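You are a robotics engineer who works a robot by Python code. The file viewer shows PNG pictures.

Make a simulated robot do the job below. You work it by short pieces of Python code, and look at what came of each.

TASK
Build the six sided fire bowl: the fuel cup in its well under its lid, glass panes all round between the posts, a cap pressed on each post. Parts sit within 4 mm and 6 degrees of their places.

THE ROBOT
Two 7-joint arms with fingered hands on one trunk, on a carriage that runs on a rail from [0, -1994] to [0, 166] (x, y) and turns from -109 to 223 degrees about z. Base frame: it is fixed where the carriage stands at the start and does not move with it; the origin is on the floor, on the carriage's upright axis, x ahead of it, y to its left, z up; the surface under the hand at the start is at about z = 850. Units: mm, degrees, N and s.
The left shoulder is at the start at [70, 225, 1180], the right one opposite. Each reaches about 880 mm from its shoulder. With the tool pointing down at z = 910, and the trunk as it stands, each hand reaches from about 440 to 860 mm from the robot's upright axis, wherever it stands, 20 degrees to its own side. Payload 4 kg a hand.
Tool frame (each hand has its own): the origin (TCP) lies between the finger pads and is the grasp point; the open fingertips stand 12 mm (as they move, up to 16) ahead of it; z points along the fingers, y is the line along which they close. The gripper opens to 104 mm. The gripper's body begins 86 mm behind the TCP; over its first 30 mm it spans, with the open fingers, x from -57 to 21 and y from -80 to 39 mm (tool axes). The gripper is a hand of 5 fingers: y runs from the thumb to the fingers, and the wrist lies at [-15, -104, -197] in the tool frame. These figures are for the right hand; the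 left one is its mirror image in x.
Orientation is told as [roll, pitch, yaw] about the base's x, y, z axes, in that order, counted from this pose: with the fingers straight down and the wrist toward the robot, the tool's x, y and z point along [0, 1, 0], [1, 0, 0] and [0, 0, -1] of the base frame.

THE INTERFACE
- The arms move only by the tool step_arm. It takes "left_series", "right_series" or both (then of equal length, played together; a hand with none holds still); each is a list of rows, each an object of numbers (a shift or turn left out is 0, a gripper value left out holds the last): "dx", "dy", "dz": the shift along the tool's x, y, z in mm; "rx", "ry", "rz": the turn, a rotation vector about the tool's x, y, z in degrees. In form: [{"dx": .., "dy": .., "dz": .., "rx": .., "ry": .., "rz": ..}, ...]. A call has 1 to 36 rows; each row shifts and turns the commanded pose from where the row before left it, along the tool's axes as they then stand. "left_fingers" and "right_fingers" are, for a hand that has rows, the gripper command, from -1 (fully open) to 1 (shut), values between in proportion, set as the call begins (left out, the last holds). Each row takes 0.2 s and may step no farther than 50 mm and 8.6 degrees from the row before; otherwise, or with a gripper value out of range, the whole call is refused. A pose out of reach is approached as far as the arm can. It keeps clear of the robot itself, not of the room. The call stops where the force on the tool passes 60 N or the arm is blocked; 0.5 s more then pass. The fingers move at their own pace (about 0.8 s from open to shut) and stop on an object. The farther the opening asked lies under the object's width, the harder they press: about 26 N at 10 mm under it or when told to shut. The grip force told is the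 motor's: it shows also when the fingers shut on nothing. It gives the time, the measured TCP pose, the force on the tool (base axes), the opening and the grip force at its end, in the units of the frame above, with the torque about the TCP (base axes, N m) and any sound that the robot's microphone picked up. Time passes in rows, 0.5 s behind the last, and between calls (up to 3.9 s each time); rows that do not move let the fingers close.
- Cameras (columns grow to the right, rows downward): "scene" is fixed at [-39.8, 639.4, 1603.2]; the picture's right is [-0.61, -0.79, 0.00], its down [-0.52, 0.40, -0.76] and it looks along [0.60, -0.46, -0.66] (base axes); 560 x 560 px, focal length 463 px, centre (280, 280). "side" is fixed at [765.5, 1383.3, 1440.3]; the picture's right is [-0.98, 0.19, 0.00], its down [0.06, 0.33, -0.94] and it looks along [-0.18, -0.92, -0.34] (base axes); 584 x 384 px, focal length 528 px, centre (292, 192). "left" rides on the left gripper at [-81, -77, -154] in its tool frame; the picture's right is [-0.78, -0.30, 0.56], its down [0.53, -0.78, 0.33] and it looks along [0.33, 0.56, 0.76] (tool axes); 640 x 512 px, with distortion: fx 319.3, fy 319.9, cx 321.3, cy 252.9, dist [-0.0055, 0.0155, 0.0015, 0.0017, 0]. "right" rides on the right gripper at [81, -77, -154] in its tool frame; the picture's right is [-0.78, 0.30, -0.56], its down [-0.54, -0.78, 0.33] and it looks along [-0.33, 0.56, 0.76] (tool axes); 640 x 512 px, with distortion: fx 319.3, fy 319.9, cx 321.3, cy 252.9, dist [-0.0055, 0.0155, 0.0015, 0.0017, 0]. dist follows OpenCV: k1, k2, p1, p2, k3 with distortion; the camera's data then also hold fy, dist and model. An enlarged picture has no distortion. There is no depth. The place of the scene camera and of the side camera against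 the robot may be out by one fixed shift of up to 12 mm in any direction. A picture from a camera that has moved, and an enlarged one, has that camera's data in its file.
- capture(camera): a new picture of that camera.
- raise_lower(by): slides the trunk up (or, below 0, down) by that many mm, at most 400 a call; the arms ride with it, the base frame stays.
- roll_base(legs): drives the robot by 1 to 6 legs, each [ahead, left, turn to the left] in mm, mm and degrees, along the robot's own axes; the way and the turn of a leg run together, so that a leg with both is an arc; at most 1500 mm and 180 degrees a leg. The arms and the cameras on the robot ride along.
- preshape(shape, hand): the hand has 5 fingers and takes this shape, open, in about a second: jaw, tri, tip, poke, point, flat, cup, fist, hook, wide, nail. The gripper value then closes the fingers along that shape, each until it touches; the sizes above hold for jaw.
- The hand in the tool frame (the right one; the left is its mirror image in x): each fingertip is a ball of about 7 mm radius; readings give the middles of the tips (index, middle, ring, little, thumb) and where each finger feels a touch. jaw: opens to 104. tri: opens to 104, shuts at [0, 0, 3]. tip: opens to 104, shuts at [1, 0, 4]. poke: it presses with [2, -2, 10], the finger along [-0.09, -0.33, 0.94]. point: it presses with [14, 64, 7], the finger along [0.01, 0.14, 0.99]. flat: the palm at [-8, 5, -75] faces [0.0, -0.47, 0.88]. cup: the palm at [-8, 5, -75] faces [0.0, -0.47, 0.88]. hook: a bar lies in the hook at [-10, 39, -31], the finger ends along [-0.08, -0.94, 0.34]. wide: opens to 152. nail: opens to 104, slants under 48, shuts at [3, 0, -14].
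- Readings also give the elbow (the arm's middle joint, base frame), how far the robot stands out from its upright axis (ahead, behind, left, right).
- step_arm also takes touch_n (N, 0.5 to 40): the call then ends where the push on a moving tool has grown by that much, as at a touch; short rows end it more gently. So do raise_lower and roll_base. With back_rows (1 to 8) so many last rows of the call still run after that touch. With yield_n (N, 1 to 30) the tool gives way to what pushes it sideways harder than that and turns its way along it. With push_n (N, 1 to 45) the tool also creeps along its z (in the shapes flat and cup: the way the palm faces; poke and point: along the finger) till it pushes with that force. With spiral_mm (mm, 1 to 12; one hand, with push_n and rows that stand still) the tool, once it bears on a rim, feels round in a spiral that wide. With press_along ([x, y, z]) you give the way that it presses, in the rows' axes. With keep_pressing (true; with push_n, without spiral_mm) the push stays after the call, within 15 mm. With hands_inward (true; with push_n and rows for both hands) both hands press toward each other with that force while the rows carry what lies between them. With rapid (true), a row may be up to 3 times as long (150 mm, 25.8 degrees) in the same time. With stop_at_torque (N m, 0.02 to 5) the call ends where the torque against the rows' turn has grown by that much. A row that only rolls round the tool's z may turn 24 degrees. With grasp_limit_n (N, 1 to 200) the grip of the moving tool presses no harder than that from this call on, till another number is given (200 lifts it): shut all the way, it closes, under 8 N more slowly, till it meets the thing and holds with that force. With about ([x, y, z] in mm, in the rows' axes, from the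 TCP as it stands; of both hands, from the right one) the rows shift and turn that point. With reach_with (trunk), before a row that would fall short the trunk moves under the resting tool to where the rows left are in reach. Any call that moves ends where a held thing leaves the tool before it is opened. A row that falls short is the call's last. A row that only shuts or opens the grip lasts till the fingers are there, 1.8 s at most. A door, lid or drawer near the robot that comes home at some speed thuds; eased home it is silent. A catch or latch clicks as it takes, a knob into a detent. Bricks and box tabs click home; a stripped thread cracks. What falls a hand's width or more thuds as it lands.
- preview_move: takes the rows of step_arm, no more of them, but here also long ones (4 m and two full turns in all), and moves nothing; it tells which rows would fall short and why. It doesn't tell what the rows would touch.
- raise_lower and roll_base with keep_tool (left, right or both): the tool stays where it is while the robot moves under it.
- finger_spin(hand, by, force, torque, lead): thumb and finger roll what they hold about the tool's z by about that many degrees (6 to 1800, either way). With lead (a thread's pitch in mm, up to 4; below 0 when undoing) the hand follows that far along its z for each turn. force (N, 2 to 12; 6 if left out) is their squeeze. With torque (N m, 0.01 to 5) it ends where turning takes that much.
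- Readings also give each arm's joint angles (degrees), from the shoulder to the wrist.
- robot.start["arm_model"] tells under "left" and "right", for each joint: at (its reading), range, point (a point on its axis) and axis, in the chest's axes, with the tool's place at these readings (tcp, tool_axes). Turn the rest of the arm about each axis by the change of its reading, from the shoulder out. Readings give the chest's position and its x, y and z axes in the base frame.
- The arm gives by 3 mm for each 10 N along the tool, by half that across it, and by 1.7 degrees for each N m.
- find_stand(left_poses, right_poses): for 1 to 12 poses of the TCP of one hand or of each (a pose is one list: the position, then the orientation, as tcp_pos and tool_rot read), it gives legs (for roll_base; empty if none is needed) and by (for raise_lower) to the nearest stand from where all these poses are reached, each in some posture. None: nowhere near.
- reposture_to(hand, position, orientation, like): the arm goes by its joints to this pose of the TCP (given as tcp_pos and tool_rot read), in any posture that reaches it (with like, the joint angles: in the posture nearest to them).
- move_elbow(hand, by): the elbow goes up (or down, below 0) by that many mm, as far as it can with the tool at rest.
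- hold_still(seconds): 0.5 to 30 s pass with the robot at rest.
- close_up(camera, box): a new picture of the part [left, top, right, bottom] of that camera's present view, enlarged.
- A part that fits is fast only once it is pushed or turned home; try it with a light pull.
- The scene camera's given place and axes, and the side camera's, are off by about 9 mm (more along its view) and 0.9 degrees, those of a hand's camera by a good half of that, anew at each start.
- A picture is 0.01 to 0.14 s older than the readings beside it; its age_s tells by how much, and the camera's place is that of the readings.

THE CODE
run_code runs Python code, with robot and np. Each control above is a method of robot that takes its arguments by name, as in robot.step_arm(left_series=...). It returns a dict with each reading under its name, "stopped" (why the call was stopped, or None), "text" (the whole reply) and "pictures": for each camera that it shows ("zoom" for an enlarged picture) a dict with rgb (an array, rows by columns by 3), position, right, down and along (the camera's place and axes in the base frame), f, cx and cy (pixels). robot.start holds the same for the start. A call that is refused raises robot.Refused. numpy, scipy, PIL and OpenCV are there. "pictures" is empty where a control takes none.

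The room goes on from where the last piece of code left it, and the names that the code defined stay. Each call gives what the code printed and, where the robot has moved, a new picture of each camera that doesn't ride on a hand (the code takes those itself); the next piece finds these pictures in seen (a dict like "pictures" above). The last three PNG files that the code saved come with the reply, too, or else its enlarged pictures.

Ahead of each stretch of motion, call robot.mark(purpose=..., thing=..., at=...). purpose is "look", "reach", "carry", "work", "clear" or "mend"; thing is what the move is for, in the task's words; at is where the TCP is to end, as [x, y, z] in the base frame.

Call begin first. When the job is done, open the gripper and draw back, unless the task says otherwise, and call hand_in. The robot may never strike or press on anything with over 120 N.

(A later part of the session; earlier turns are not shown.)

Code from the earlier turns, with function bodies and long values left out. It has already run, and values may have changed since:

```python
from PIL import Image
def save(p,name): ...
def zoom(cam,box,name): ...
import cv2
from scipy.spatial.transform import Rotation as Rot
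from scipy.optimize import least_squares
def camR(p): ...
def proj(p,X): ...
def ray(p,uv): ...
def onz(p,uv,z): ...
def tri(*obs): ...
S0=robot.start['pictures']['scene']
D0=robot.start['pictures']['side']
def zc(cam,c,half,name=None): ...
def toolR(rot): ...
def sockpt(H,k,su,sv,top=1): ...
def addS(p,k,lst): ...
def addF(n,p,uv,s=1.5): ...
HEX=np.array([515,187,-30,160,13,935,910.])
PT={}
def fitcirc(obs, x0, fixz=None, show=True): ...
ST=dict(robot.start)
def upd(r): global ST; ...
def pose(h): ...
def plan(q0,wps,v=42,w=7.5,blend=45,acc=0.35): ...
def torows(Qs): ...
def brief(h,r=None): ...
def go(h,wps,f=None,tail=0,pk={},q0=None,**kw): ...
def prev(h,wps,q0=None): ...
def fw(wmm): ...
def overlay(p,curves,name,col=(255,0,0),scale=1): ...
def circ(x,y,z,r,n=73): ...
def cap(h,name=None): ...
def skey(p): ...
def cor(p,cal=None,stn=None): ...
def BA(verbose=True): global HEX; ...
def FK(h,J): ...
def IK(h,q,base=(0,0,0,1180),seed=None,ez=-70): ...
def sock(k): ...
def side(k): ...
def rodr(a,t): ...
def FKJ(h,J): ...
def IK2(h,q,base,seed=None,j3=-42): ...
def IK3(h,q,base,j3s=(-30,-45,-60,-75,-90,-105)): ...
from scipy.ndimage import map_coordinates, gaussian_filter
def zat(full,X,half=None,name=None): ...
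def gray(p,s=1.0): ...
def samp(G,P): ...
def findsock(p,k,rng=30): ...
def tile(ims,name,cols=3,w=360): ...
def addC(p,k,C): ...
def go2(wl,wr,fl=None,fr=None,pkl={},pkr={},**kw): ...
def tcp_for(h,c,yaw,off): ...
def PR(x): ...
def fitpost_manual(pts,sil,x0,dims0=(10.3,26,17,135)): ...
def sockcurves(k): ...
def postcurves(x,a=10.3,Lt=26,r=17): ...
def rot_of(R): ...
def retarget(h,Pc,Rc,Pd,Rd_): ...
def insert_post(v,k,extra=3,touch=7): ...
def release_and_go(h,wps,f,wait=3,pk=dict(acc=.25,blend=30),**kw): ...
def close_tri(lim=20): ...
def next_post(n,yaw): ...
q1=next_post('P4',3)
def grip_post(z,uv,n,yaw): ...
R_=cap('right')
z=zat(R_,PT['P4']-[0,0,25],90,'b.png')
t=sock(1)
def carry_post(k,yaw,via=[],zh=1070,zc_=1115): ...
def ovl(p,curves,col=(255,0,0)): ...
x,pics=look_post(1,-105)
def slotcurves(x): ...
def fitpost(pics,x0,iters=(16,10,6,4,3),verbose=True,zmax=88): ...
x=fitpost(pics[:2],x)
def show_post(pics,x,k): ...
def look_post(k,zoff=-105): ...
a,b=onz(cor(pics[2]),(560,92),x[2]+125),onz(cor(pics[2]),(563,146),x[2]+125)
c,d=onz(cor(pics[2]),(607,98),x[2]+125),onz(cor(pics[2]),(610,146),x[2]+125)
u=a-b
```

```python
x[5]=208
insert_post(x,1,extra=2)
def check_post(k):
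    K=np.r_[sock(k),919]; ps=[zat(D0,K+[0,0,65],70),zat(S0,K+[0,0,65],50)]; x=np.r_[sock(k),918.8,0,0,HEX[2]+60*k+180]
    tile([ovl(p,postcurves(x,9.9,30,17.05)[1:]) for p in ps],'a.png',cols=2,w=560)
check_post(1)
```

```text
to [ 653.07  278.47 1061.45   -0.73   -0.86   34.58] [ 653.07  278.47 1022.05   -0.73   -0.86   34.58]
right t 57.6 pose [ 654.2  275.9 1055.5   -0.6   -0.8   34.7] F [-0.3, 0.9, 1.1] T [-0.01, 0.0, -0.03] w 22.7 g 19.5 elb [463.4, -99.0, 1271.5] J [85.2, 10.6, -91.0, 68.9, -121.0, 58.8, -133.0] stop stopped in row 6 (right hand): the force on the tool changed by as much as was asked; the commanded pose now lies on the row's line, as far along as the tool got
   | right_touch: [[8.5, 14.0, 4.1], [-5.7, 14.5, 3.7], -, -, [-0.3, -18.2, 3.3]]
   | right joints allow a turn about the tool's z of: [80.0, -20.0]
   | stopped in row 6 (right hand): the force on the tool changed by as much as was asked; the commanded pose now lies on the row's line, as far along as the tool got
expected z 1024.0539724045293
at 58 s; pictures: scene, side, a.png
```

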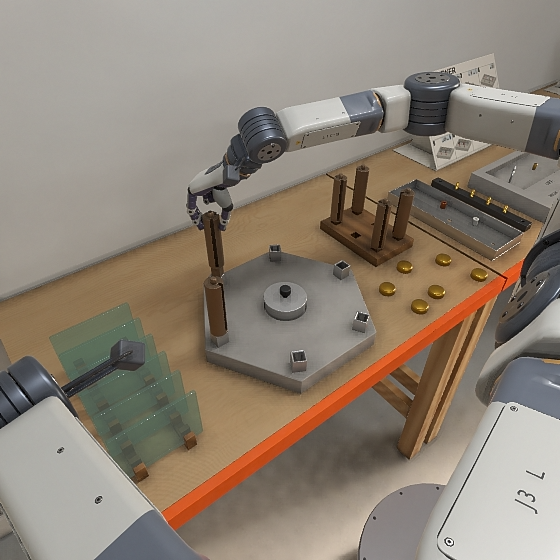

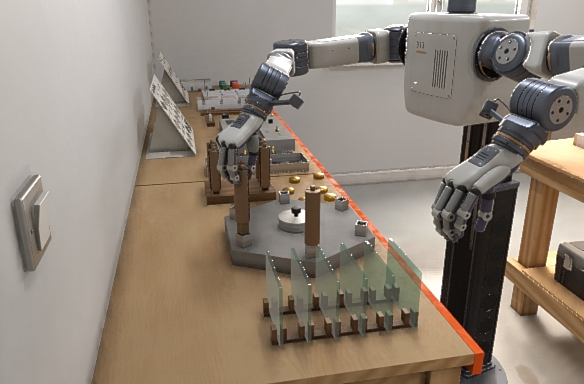

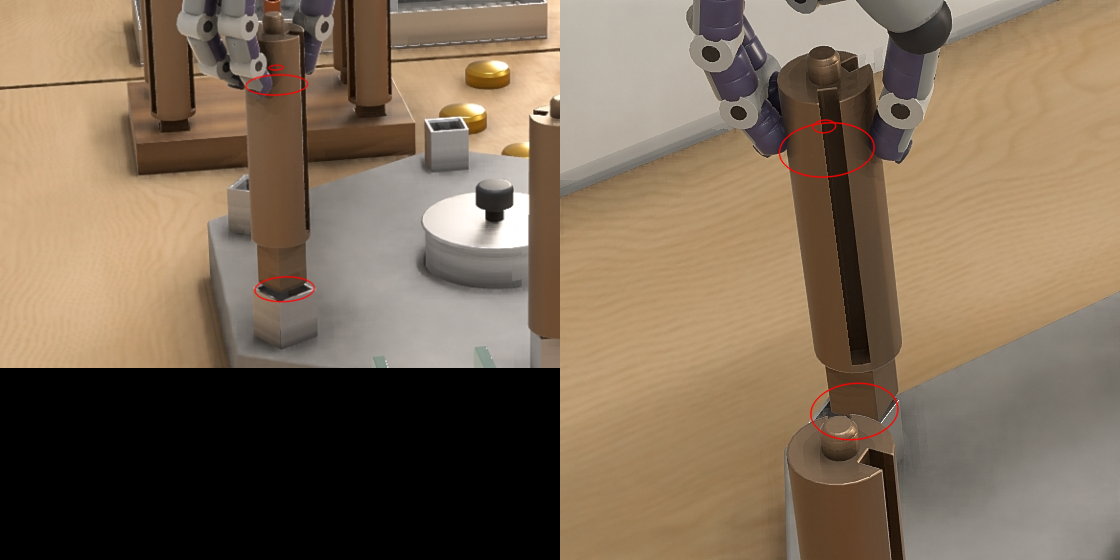

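```python
x,pics=look_post(1,-104.5)
```

```text
post [653.31 273.65 949.97  -0.92   0.23 214.37] tip [653.19 273.17 919.98] n [86, 106] inl 0.75
socket [652.93 278.52] 209.9758987218218
at 58 s; pictures: a.png, b.png, c.png
```

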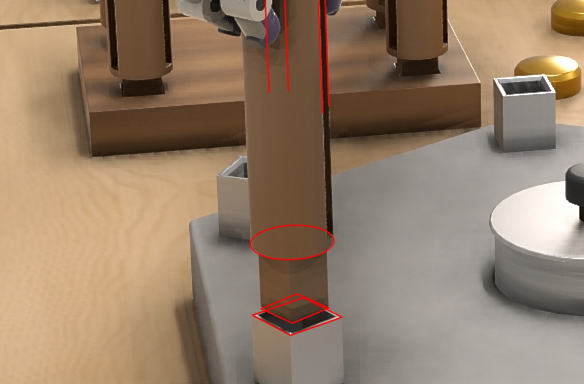

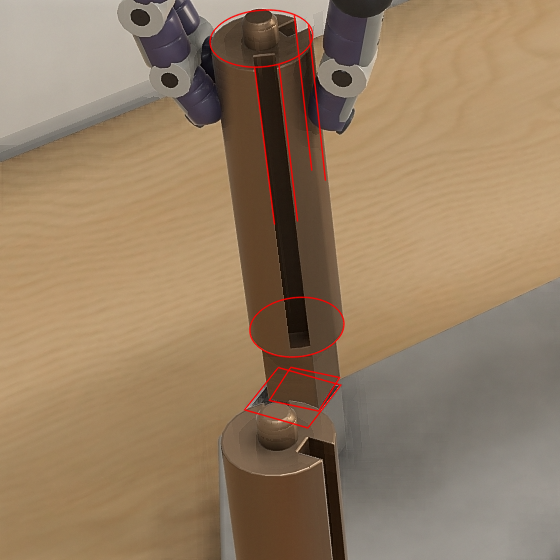

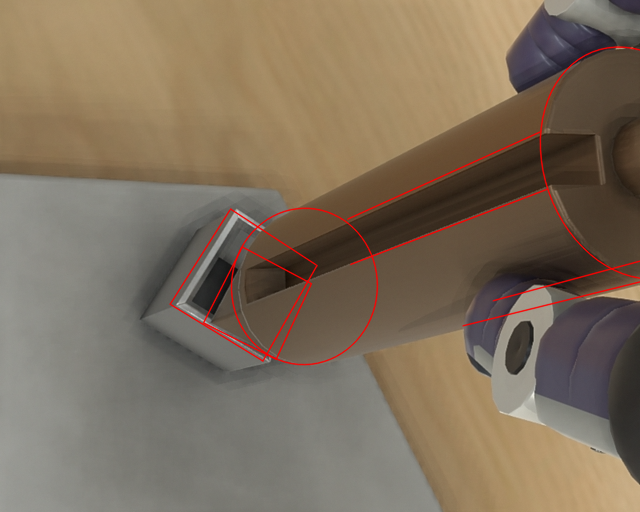

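```python
def align_post(v,k,z=922.5,purpose='carry'):
    R=PR(v); tip=v[:3]+R@[0,0,-30.]; Rd_=rodr([0,0,1],np.radians(HEX[2]+60*k+180)); a=retarget('right',tip,R,np.r_[sock(k),z],Rd_); print('to',a)
    robot.mark(purpose=purpose,thing='post',at=[float(u) for u in a[:3]]); q=pose('right'); m=q*0.8+a*0.2; m[2]=max(a[2],q[2]*.5+a[2]*.5)
    go('right',[[*m,3],[*a,3]],tail=2,pk=dict(blend=2))
x[5]=212.5
align_post(x,1,purpose='mend')
x,pics=look_post(1,-104.5)
```

```text
to [ 653.43  279.07 1058.05    0.02   -1.51   32.16]
right t 58.8 pose [ 652.5  279.8 1055.8   -0.4   -1.7   32.2] F [0.1, -0.7, -1.8] T [-0.03, -0.03, 0.0] w 22.4 g 19.6 elb [463.6, -94.0, 1272.2] J [85.3, 10.3, -91.3, 69.6, -123.1, 59.6, -128.7] stop None
   | left_mean force: [0.03, 0.02, 0.29]
   | right_mean force: [0.14, -0.27, -1.82]
   | right_touch: [[8.9, 14.3, 4.2], [-7.6, 14.2, 4.6], -, -, [1.7, -18.2, 2.8]]
   | right joints allow a turn about the tool's z of: [70.0, -20.0]
post [653.76 277.93 951.87  -0.17  -0.85 208.  ] tip [654.2  277.84 921.87] n [84, 106] inl 0.79
socket [652.93 278.52] 209.9758987218218
at 59 s; pictures: scene, side, a.png, b.png, c.png
```

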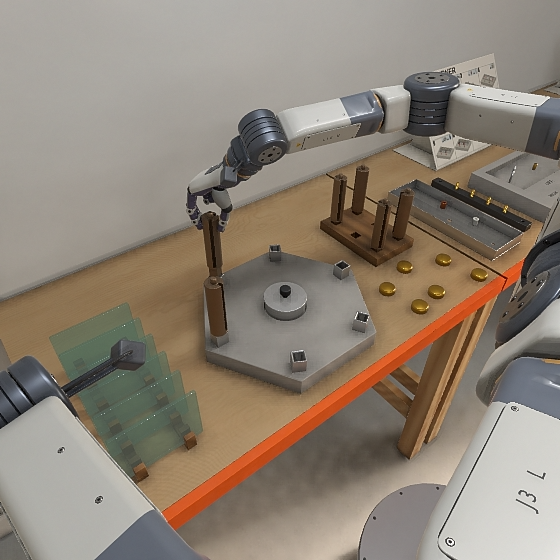

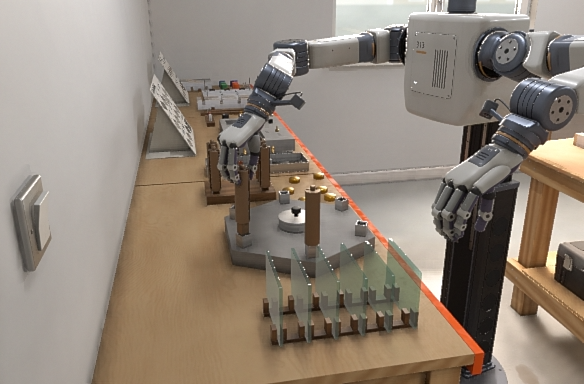

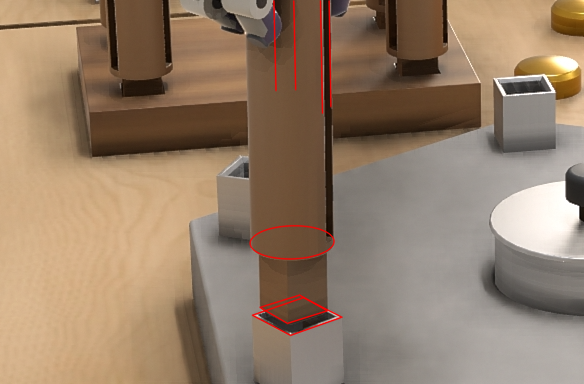

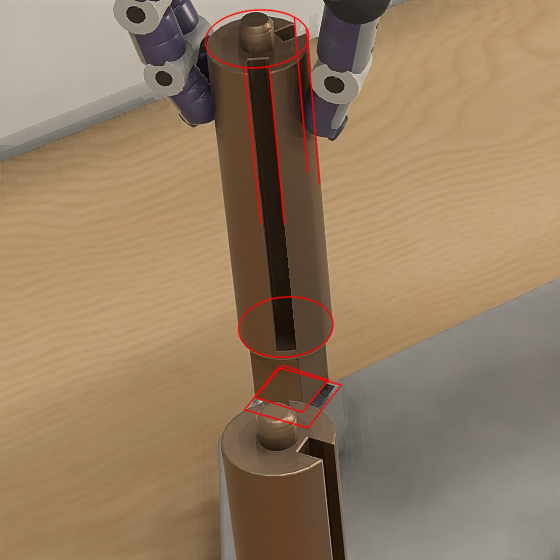

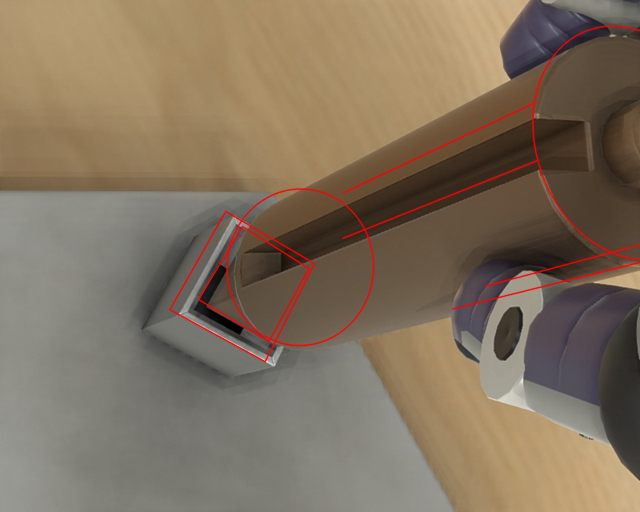

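```python
def insert_post(v,k,extra=2,touch=7,gp=0.8,gr=0.6):
    R=PR(v); tip=v[:3]+R@[0,0,-30.]; Rg=rodr([0,0,1],np.radians(HEX[2]+60*k+180)); s=tip[:2]+gp*(sock(k)-tip[:2])
    Rd_=Rot.from_rotvec(gr*Rot.from_matrix(Rg@R.T).as_rotvec()).as_matrix()@R
    z1=max(min(tip[2]-2,923),min(tip[2],921.5))
    a=retarget('right',tip,R,np.r_[s,z1],Rd_); b=retarget('right',tip,R,np.r_[s,889.0-extra],Rd_); print('to',a,b)
    robot.mark(purpose='carry',thing='post',at=[float(b[0]),float(b[1]),float(b[2]+extra)])
    q=pose('right'); rows=torows(np.array([q,q*.45+a*.55,a]))+torows(plan(a,[[*b,4.8]],acc=.05))
    r=upd(robot.step_arm(right_series=rows,touch_n=touch)); brief('right',r); print('expected z',b[2]+extra)
insert_post(x,1); check_post(1)
```

```text
to [ 652.64  280.11 1055.44   -0.05   -1.32   33.37] [ 652.64  280.11 1020.94   -0.05   -1.32   33.37]
right t 61.5 pose [ 653.   280.9 1024.2   -0.1   -1.2   33.1] F [1.0, 0.2, 5.2] T [0.0, 0.0, -0.01] w 23.2 g 19.9 elb [460.5, -92.1, 1258.0] J [82.6, 9.5, -92.4, 67.3, -124.0, 56.4, -129.7] stop None
   | right_touch: [[8.2, 14.6, 4.5], [-7.1, 13.9, 4.2], -, -, [1.4, -18.8, 3.3]]
   | right joints allow a turn about the tool's z of: [70.0, -20.0]
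expected z 1022.9403651497195
at 61 s; pictures: scene, side, a.png
```

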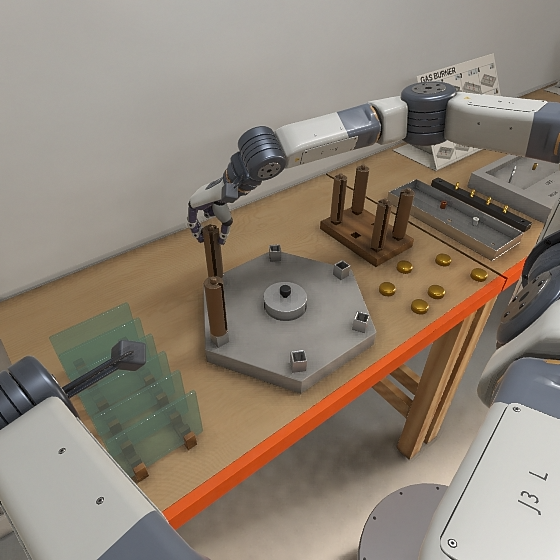

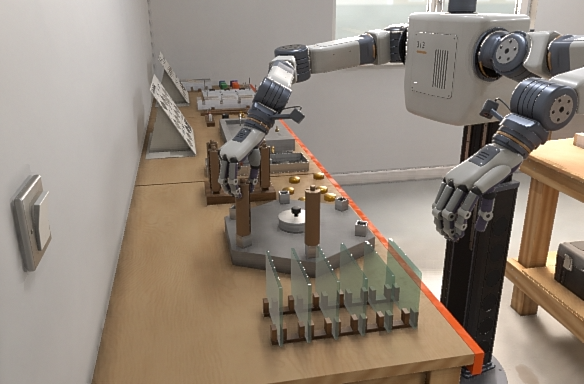

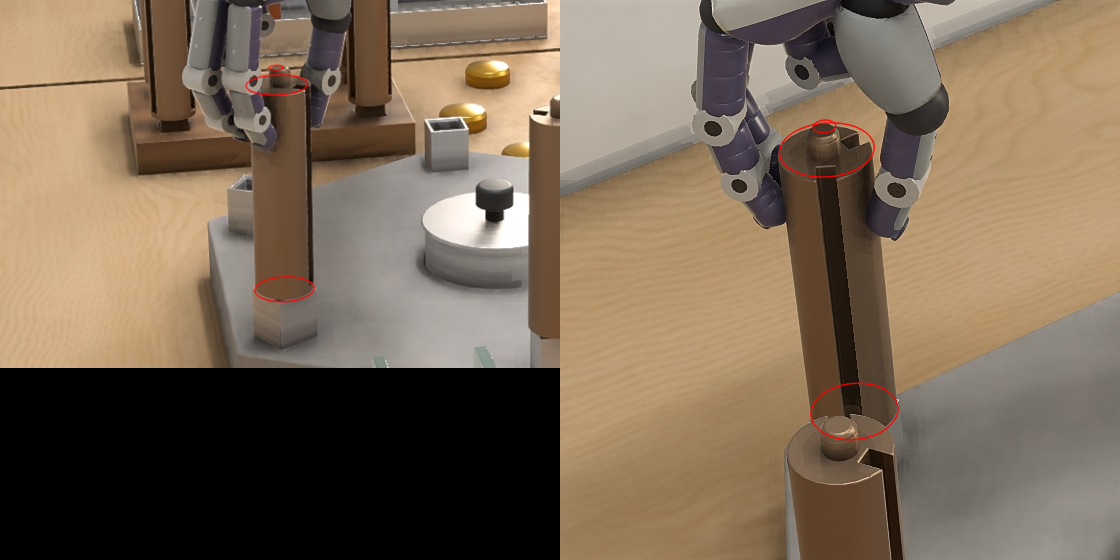

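```python
def prevq(h,wps):
    Qs=[pose(h)]+[np.array(w[:6],float) for w in wps]
    r=robot.preview_move(**{h+'_series':torows(np.array(Qs))}); t=r['text'].split('\n'); print([l for l in t if 'fingertips' not in l]); return 'every row is in reach' in r['text']
q=pose('right')
ok=prevq('right',[[q[0],q[1],1110,0,0,q[5]],[690,-124,1100,0,0,-52],[690,-124,993,0,0,-52],[690,-124,1100,0,0,-52],[*sock(0),1100,0,0,8],[*sock(0),1025,0,0,8]])
if ok: q1=next_post('P1',-52)
```

```text
['every row is in reach']
right t 68.5 pose [ 691.4 -126.   988.3   -0.1    0.1  -51.8] F [-0.7, -1.0, -0.5] T [0.01, -0.01, -0.01] w 61.8 g 0.1 elb [426.7, -296.6, 1259.8] J [81.0, 45.8, -96.0, 85.9, -130.3, 90.1, -68.2] stop None
   | right joints allow a turn about the tool's z of: [90.0, -80.0]
target [ 690.59 -124.87] stud predicted [[415.75 225.25]]
at 69 s; pictures: scene, side, b.png
```

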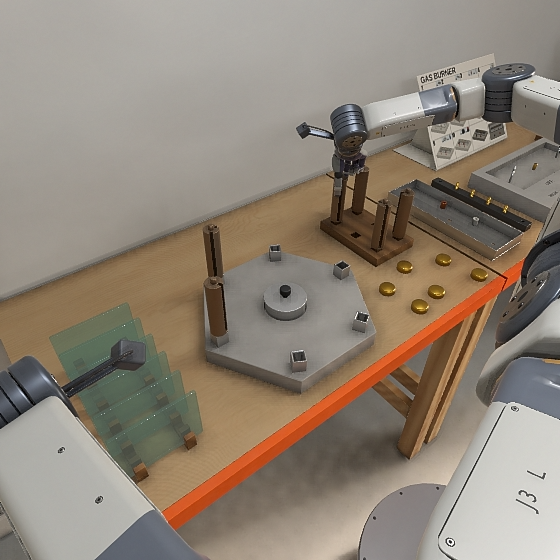

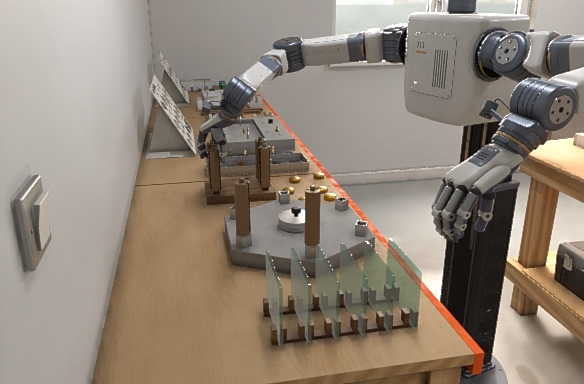

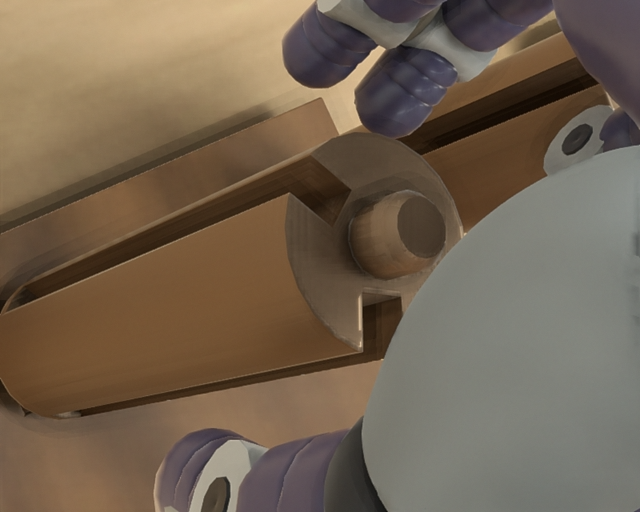

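```python
def held(h,n=3):
    t=ST.get(h+'_touch'); return t is not None and str(t).count('[')-1>=n
def carry_post(k,yaw,via=[],zh=1063,zc_=1115):
    q=pose('right'); t=tcp_for('right',sock(k),yaw,(0,-1.6))
    robot.mark(purpose='carry',thing='post',at=[float(t[0]),float(t[1]),1026])
    rows=[{'dx':0}]*4+torows(plan(q,[[q[0],q[1],1028,0,0,q[5],11],[q[0],q[1],zc_,0,0,q[5],24]]+via+[[*t,zc_,0,0,yaw,38],[*t,zh,0,0,yaw,12]],acc=.2,blend=35))+[{'dx':0}]*2
    assert len(rows)<=36,len(rows)
    r=upd(robot.step_arm(right_series=rows)); brief('right',r)
grip_post(q1,(421,226),'P1',-52); print(repr(ST.get('right_touch')))
if held('right'):
    carry_post(0,8,zc_=1095); x,pics=look_post(0)
```

```text
stud [ 689.43 -124.48 1020.2 ] -> [ 690.16 -125.43] now [ 691.4 -126.   988.3   -0.1    0.1  -51.8]
right t 70.0 pose [ 689.6 -123.3  991.3   -0.1    0.1  -51.8] F [-0.4, -0.5, 0.8] T [0.0, 0.0, -0.01] w 28.1 g 4.0 elb [425.5, -300.5, 1257.6] J [81.3, 46.0, -95.9, 86.3, -130.2, 90.6, -68.2] stop None
   | left_mean force: [-0.29, -0.09, -0.15]
   | right_mean force: [-0.13, -0.13, 0.1]
   | right_touch: [[5.7, 13.4, 4.2], [-7.1, 13.6, 3.8], -, -, [0.3, -18.9, 2.9]]
   | right joints allow a turn about the tool's z of: [90.0, -80.0]
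[[5.7, 13.4, 4.2], [-7.1, 13.6, 3.8], None, None, [0.3, -18.9, 2.9]]
right t 75.1 pose [ 656.9  111.1 1067.2    0.3   -0.2    7.9] F [0.5, 0.4, -2.1] T [0.01, -0.02, -0.01] w 23.7 g 20.0 elb [456.3, -224.1, 1284.1] J [87.6, 32.2, -92.8, 92.6, -127.9, 73.2, -105.6] stop None
   | left_mean force: [0.65, 0.34, 0.36]
   | right_mean force: [-0.08, 0.15, -1.7]
   | right_touch: [[6.7, 15.2, 4.6], [-6.8, 15.4, 3.8], -, -, [1.3, -17.9, 3.1]]
   | right joints allow a turn about the tool's z of: [120.0, -40.0]
post [655.5  111.75 960.62   0.2    0.5  149.45] tip [655.23 111.85 930.62] n [77, 108] inl 0.72
socket [652.86 113.22] 149.9758987218218
at 75 s; pictures: scene, side, a.png, b.png, c.png
```

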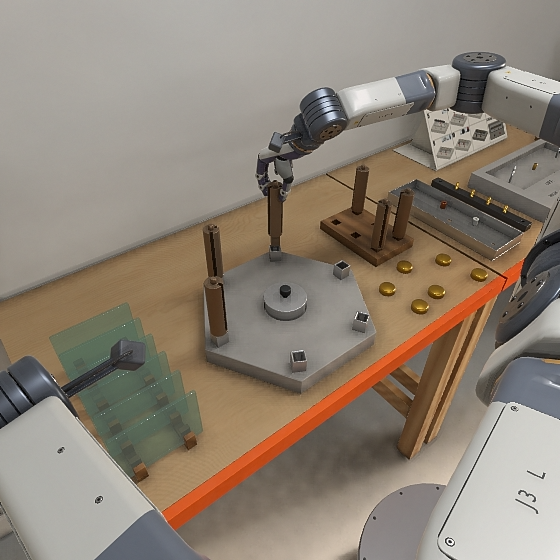

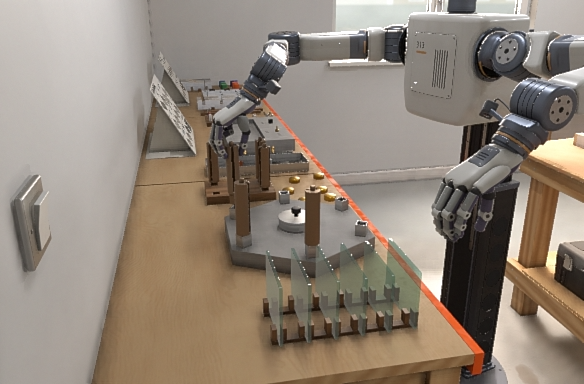

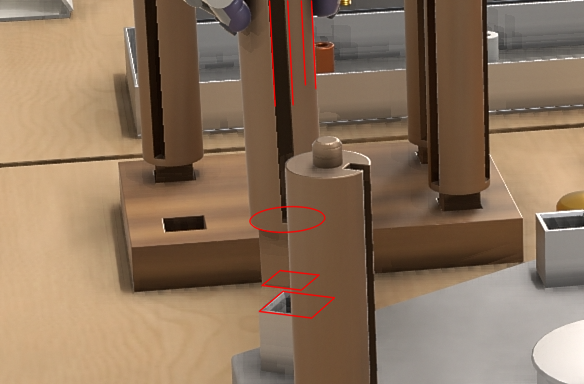

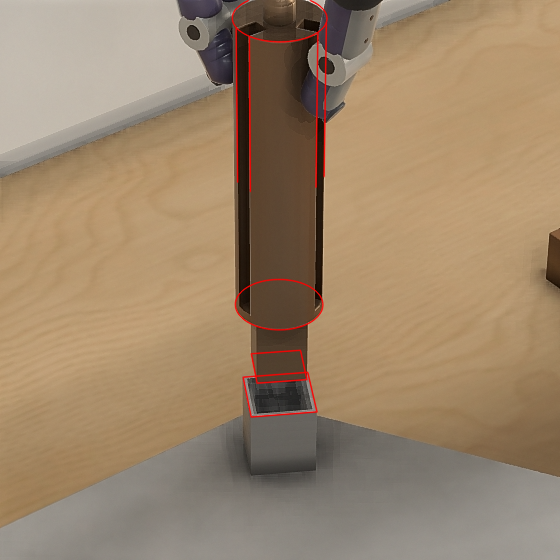

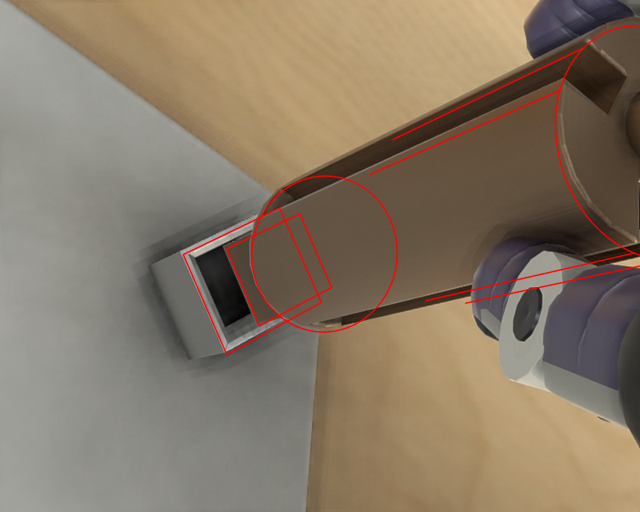

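```python
insert_post(x,0); check_post(0)
```

```text
to [ 654.29  112.47 1059.58    0.14   -0.48    8.22] [ 654.29  112.47 1023.58    0.14   -0.48    8.22]
right t 77.6 pose [ 654.9  115.  1024.6    0.1   -0.6    7.9] F [-1.1, 0.5, 3.7] T [0.01, 0.03, -0.02] w 24.3 g 19.9 elb [456.6, -215.3, 1267.2] J [83.9, 31.2, -94.9, 91.6, -132.4, 70.5, -102.8] stop None
   | right_touch: [[7.0, 14.0, 4.1], [-7.9, 13.9, 3.1], -, -, [0.4, -18.4, 2.7]]
   | right joints allow a turn about the tool's z of: [110.0, -40.0]
expected z 1025.5843198651837
at 78 s; pictures: scene, side, a.png
```

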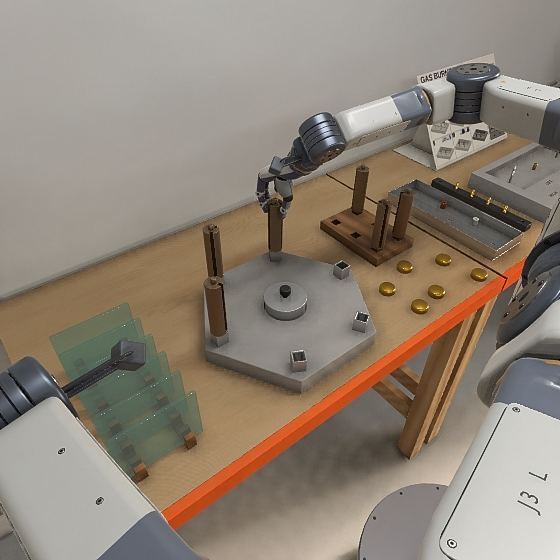

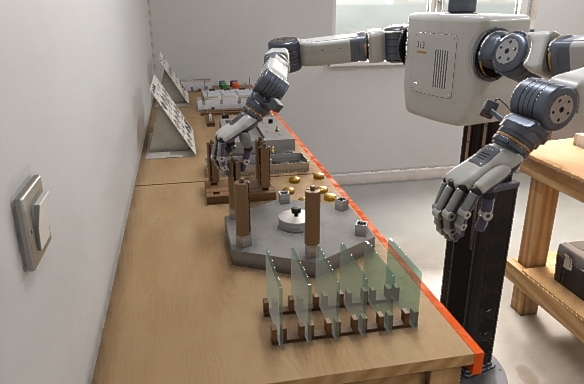

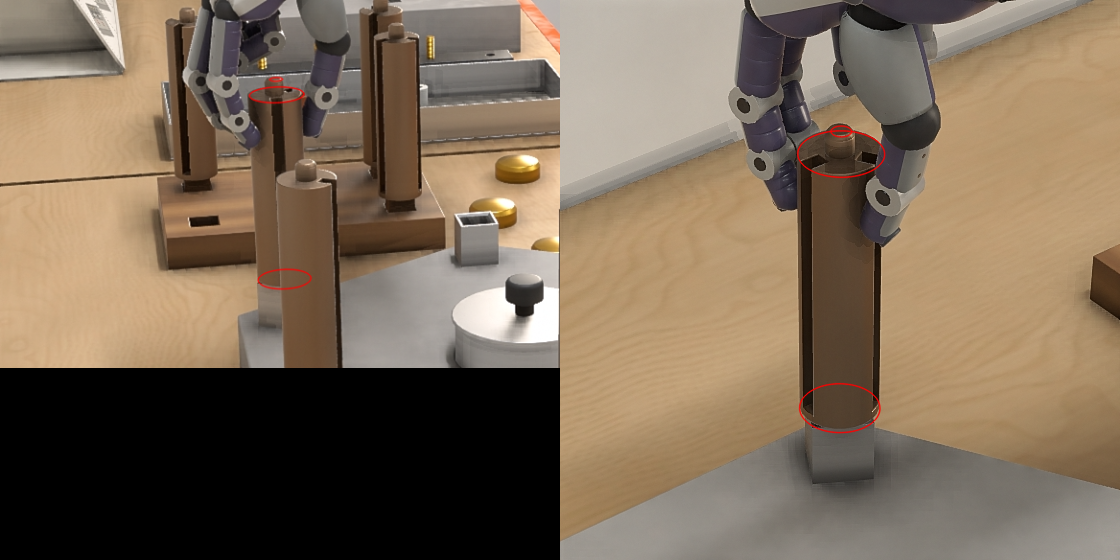

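```python
def next_post(n,yaw):
    q=pose('right'); g=tcp_for('right',PT[n],yaw,(0,-1.2))
    robot.mark(purpose='reach',thing='post',at=[float(g[0]),float(g[1]),992])
    release_and_go('right',[[q[0],q[1],1110,0,0,q[5],25],[*g,1100,0,0,yaw,42],[*g,995.5,0,0,yaw,17]],fw(62))
    R_=cap('right'); z=zat(R_,PT[n]-[0,0,25],90,'b.png'); print('target',g,'stud predicted',proj(cor(z),PT[n])); return z
q=pose('right')
ok=prevq('right',[[q[0],q[1],1110,0,0,q[5]],[690,-204,1100,0,0,14],[690,-204,993,0,0,14],[690,-204,1100,0,0,14],[*sock(3),1100,0,0,-16],[*sock(3),1025,0,0,-16],[*sock(3),1110,0,0,-16]])
if ok: q1=next_post('P2',14)
```

```text
['every row is in reach']
right t 84.0 pose [ 691.7 -205.9  991.1    0.1    0.3   14.1] F [-0.3, 0.1, -0.3] T [-0.04, -0.02, 0.0] w 61.1 g 0.0 elb [333.7, -409.7, 1274.1] J [77.3, 70.4, -92.8, 90.5, -113.6, 42.2, -147.8] stop None
   | right joints allow a turn about the tool's z of: [160.0, -10.0]
target [ 690.69 -203.47] stud predicted [[411.9 225.5]]
at 84 s; pictures: scene, side, b.png
```

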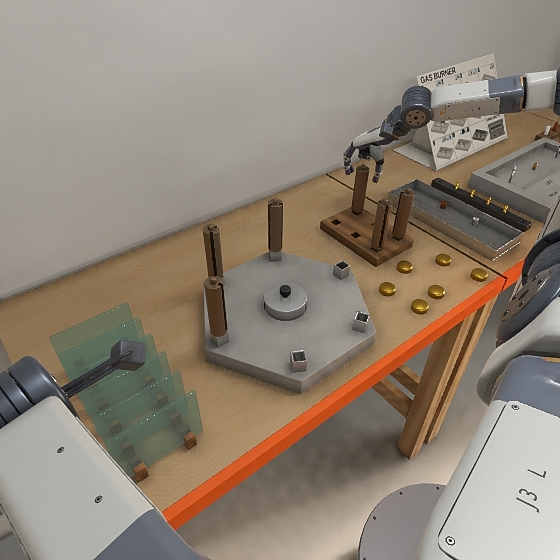

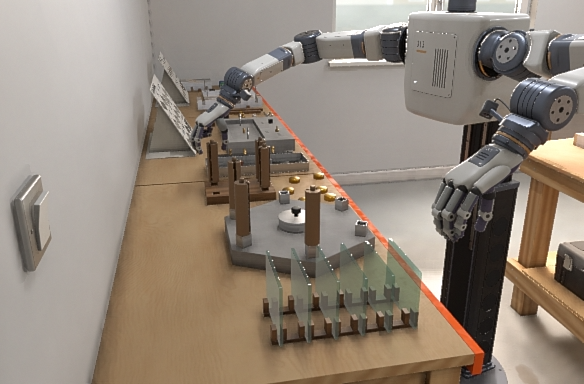

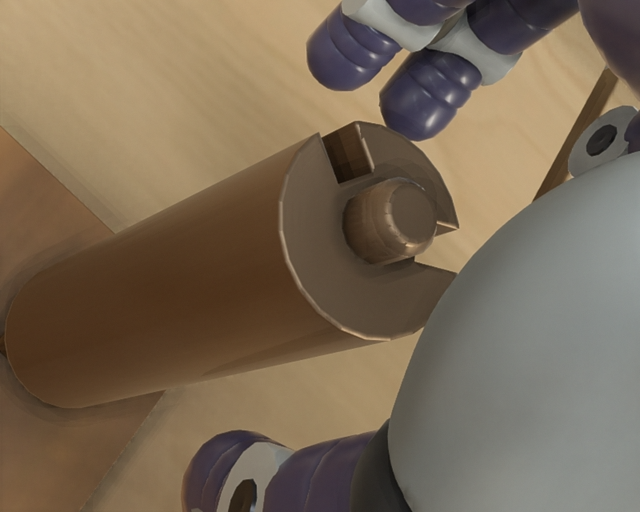

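```python
grip_post(q1,(412,214),'P2',14)
if held('right'):
    carry_post(3,-16,zc_=1105,zh=1061); x,pics=look_post(3)
```

```text
stud [ 690.93 -202.79 1020.2 ] -> [ 692.1 -202.5] now [ 691.7 -205.9  991.1    0.1    0.3   14.1]
right t 85.4 pose [ 690.8 -201.7  993.9   -0.3   -0.1   14.1] F [0.3, 1.0, 1.3] T [0.0, 0.02, 0.01] w 26.6 g 7.9 elb [331.9, -411.9, 1271.3] J [77.5, 70.2, -92.7, 91.3, -115.1, 42.7, -146.4] stop None
   | left_mean force: [0.0, -0.2, 0.14]
   | right_mean force: [0.07, -0.22, 0.0]
   | right_touch: [[6.6, 12.3, 5.1], [-6.1, 14.4, 4.2], -, -, [-0.9, -19.2, 2.5]]
   | right joints allow a turn about the tool's z of: [160.0, -10.0]
right t 92.1 pose [ 369.1  277.7 1062.1    0.4    0.1  -15.9] F [0.0, -0.2, -1.1] T [0.0, 0.0, 0.02] w 23.1 g 20.2 elb [426.7, 19.7, 1308.6] J [91.1, -9.6, -98.4, 99.8, -114.6, 109.5, -42.1] stop None
   | left_mean force: [-0.02, -0.21, -0.01]
   | right_mean force: [0.27, -0.08, -1.99]
   | right_touch: [[6.6, 12.4, 4.1], [-6.2, 15.1, 3.0], -, -, [0.1, -18.6, 2.9]]
   | right joints allow a turn about the tool's z of: [260.0, -110.0]
post [367.2  277.85 954.54   1.36   0.33 329.49] tip [367.03 278.57 924.55] n [114, 67] inl 0.74
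socket [366.61 278.64] 329.9758987218218
at 92 s; pictures: scene, side, a.png, b.png, c.png
```

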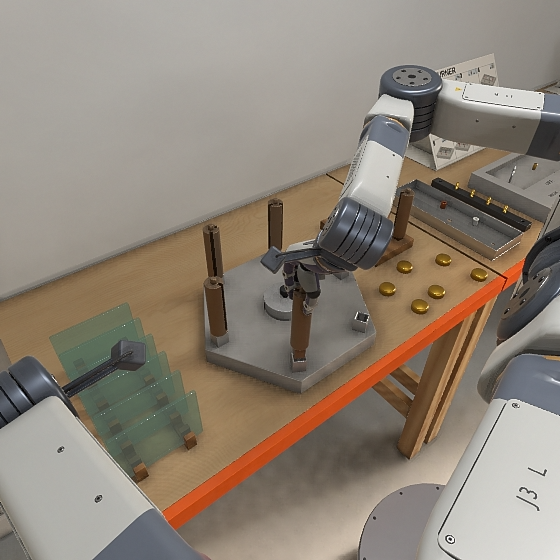

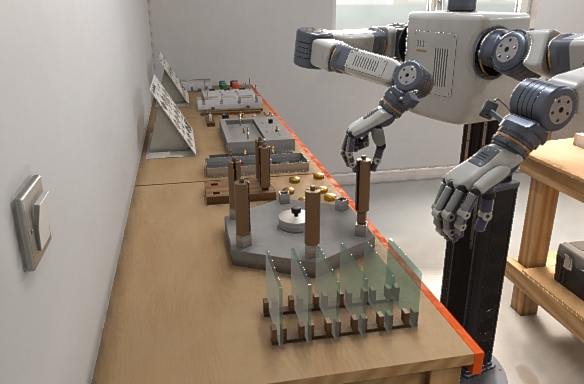

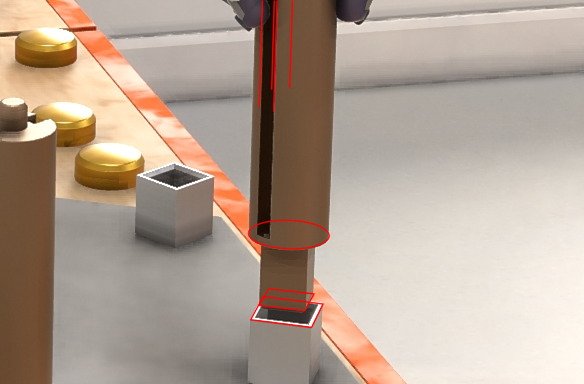

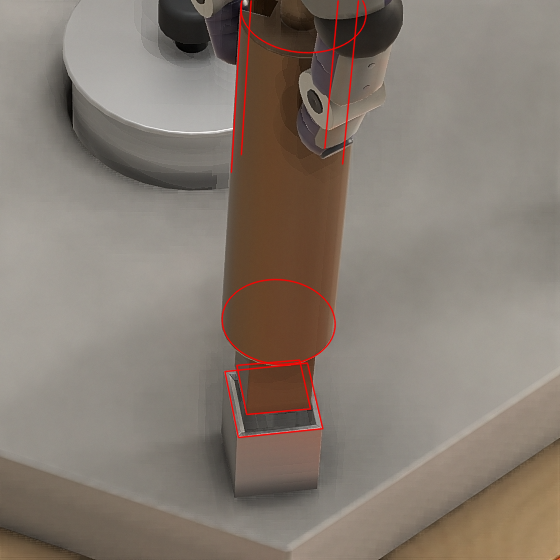

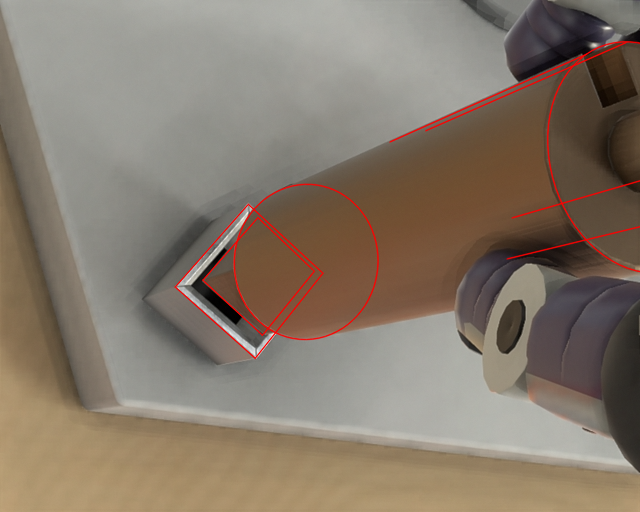

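```python
insert_post(x,3); check_post(3)
```

```text
to [ 368.28  279.73 1060.1    -0.33   -0.32  -15.61] [ 368.28  279.73 1024.55   -0.33   -0.32  -15.61]
right t 95.1 pose [ 368.1  280.5 1028.4   -0.4   -0.2  -15.8] F [0.0, 0.3, 0.0] T [-0.01, -0.07, 0.01] w 23.0 g 20.1 elb [424.0, 23.2, 1273.9] J [86.3, -10.4, -99.9, 97.9, -119.1, 109.9, -42.9] stop stopped in row 11 (right hand): the force on the tool changed by as much as was asked; the commanded pose now lies on the row's line, as far along as the tool got
   | right_touch: [[7.4, 13.1, 3.7], [-7.0, 13.4, 4.3], -, -, [0.0, -18.0, 3.6]]
   | right joints allow a turn about the tool's z of: [230.0, -110.0]
   | stopped in row 11 (right hand): the force on the tool changed by as much as was asked; the commanded pose now lies on the row's line, as far along as the tool got
expected z 1026.552373934001
at 95 s; pictures: scene, side, a.png
```

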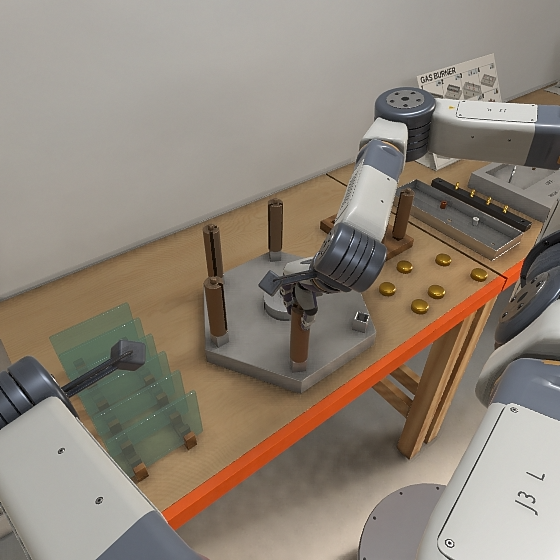

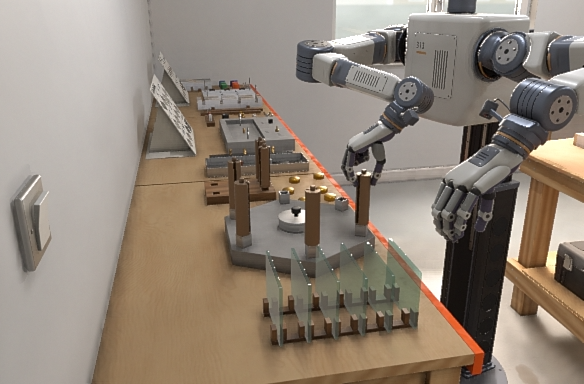

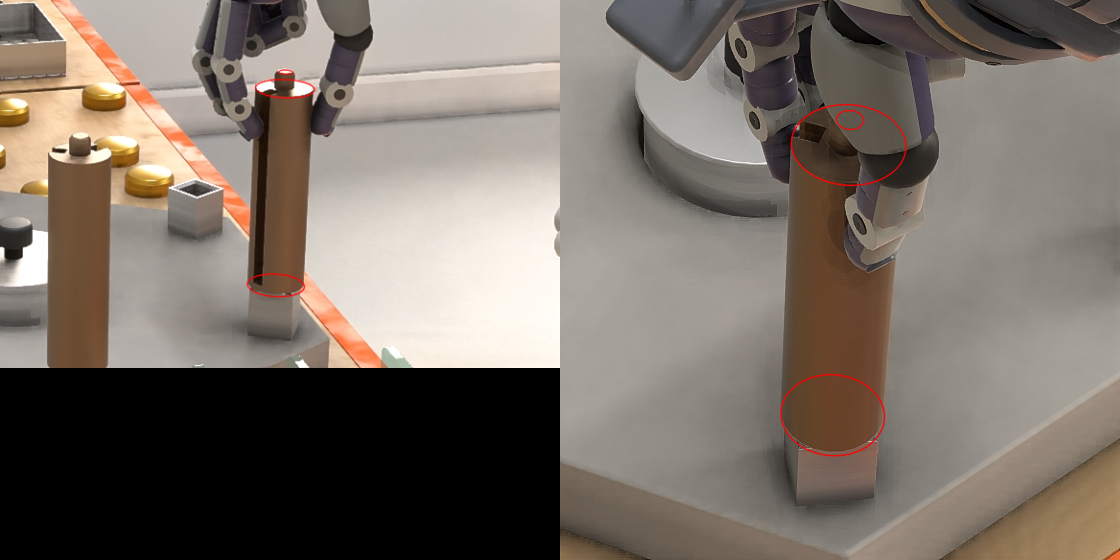

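```python
def next_post(n,yaw):
    q=pose('right'); g=tcp_for('right',PT[n],yaw,(0,-1.2)); zt=992.5+0.55*max(0,ST['right_force'][2])
    robot.mark(purpose='reach',thing='post',at=[float(g[0]),float(g[1]),992])
    release_and_go('right',[[q[0],q[1],1110,0,0,q[5],25],[*g,1100,0,0,yaw,42],[*g,zt,0,0,yaw,17]],fw(62))
    R_=cap('right'); z=zat(R_,PT[n]-[0,0,25],90,'b.png'); print('target',g,'stud predicted',proj(cor(z),PT[n])); return z
q=pose('right')
ok=prevq('right',[[q[0],q[1],1110,0,0,q[5]],[540,-124,1100,0,0,-12],[540,-124,993,0,0,-12],[540,-124,1100,0,0,-12],[*sock(5),1100,0,0,-12],[*sock(5),1025,0,0,-12]])
if ok: q1=next_post('P5',-12)
```

```text
['every row is in reach']
right t 101.4 pose [ 543.5 -125.6  992.5   -0.1   -0.1  -11.8] F [0.0, 1.0, 0.3] T [0.06, -0.03, -0.01] w 61.4 g 0.0 elb [345.8, -398.1, 1314.8] J [100.7, 67.3, -124.2, 127.3, -141.3, 71.6, -78.3] stop None
   | right joints allow a turn about the tool's z of: [290.0, -60.0]
target [ 541.37 -124.8 ] stud predicted [[413.31 225.69]]
at 101 s; pictures: scene, side, b.png
```

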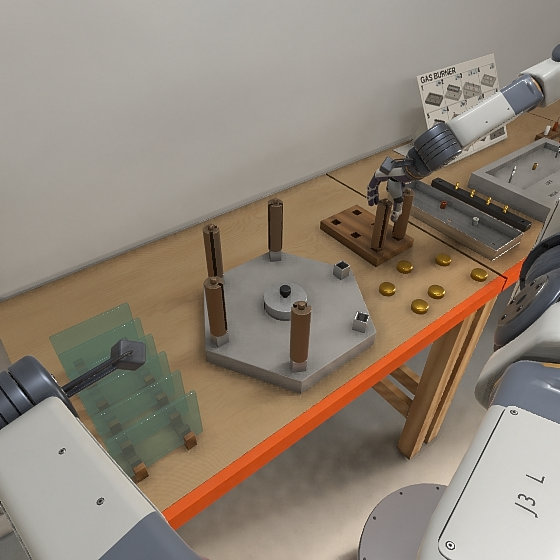

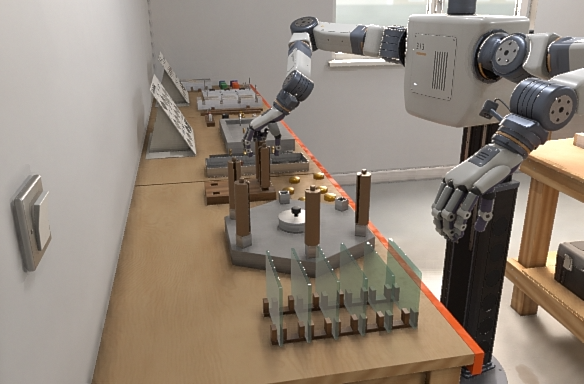

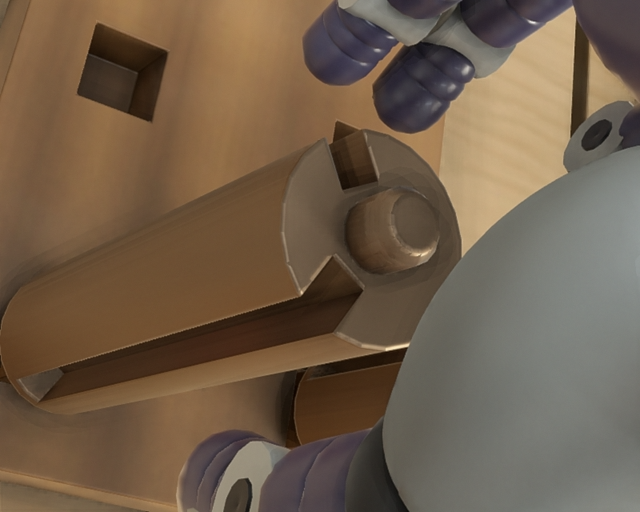

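```python
grip_post(q1,(415,222),'P5',-12)
if held('right'):
    carry_post(5,-12,zc_=1090,zh=1062); x,pics=look_post(5)
```

```text
stud [ 540.7  -124.54 1020.2 ] -> [ 541.87 -124.79] now [ 543.5 -125.6  992.5   -0.1   -0.1  -11.8]
right t 102.9 pose [ 540.6 -124.8  991.3   -0.1   -0.1  -11.8] F [0.1, -0.3, 0.0] T [0.01, 0.03, -0.03] w 26.7 g 7.7 elb [348.7, -399.5, 1310.2] J [100.5, 67.2, -124.2, 127.4, -141.5, 71.7, -77.9] stop None
   | left_mean force: [-0.15, -0.15, 0.17]
   | right_mean force: [-0.03, -0.21, 0.07]
   | right_touch: [[6.5, 13.6, 4.4], [-5.8, 12.0, 5.1], -, -, [0.2, -19.6, 3.8]]
   | right joints allow a turn about the tool's z of: [290.0, -60.0]
right t 107.1 pose [ 511.4   29.2 1063.4   -0.1    0.4  -12.5] F [-0.6, -0.4, -0.8] T [-0.03, 0.01, -0.01] w 25.6 g 20.0 elb [438.8, -268.2, 1355.9] J [103.5, 39.7, -112.5, 126.1, -123.2, 88.6, -62.7] stop None
   | left_mean force: [0.01, -0.13, 0.45]
   | right_mean force: [-0.13, 0.19, -1.45]
   | right_touch: [[8.5, 14.8, 3.9], [-7.4, 14.5, 2.9], -, -, [-0.4, -17.9, 2.3]]
   | right joints allow a turn about the tool's z of: [270.0, -80.0]
post [509.56  28.84 959.4   -0.27   0.96 449.23] tip [509.06  28.7  929.41] n [114, 104] inl 0.62
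socket [509.67  30.62] 449.9758987218218
at 107 s; pictures: scene, side, a.png, b.png, c.png
```

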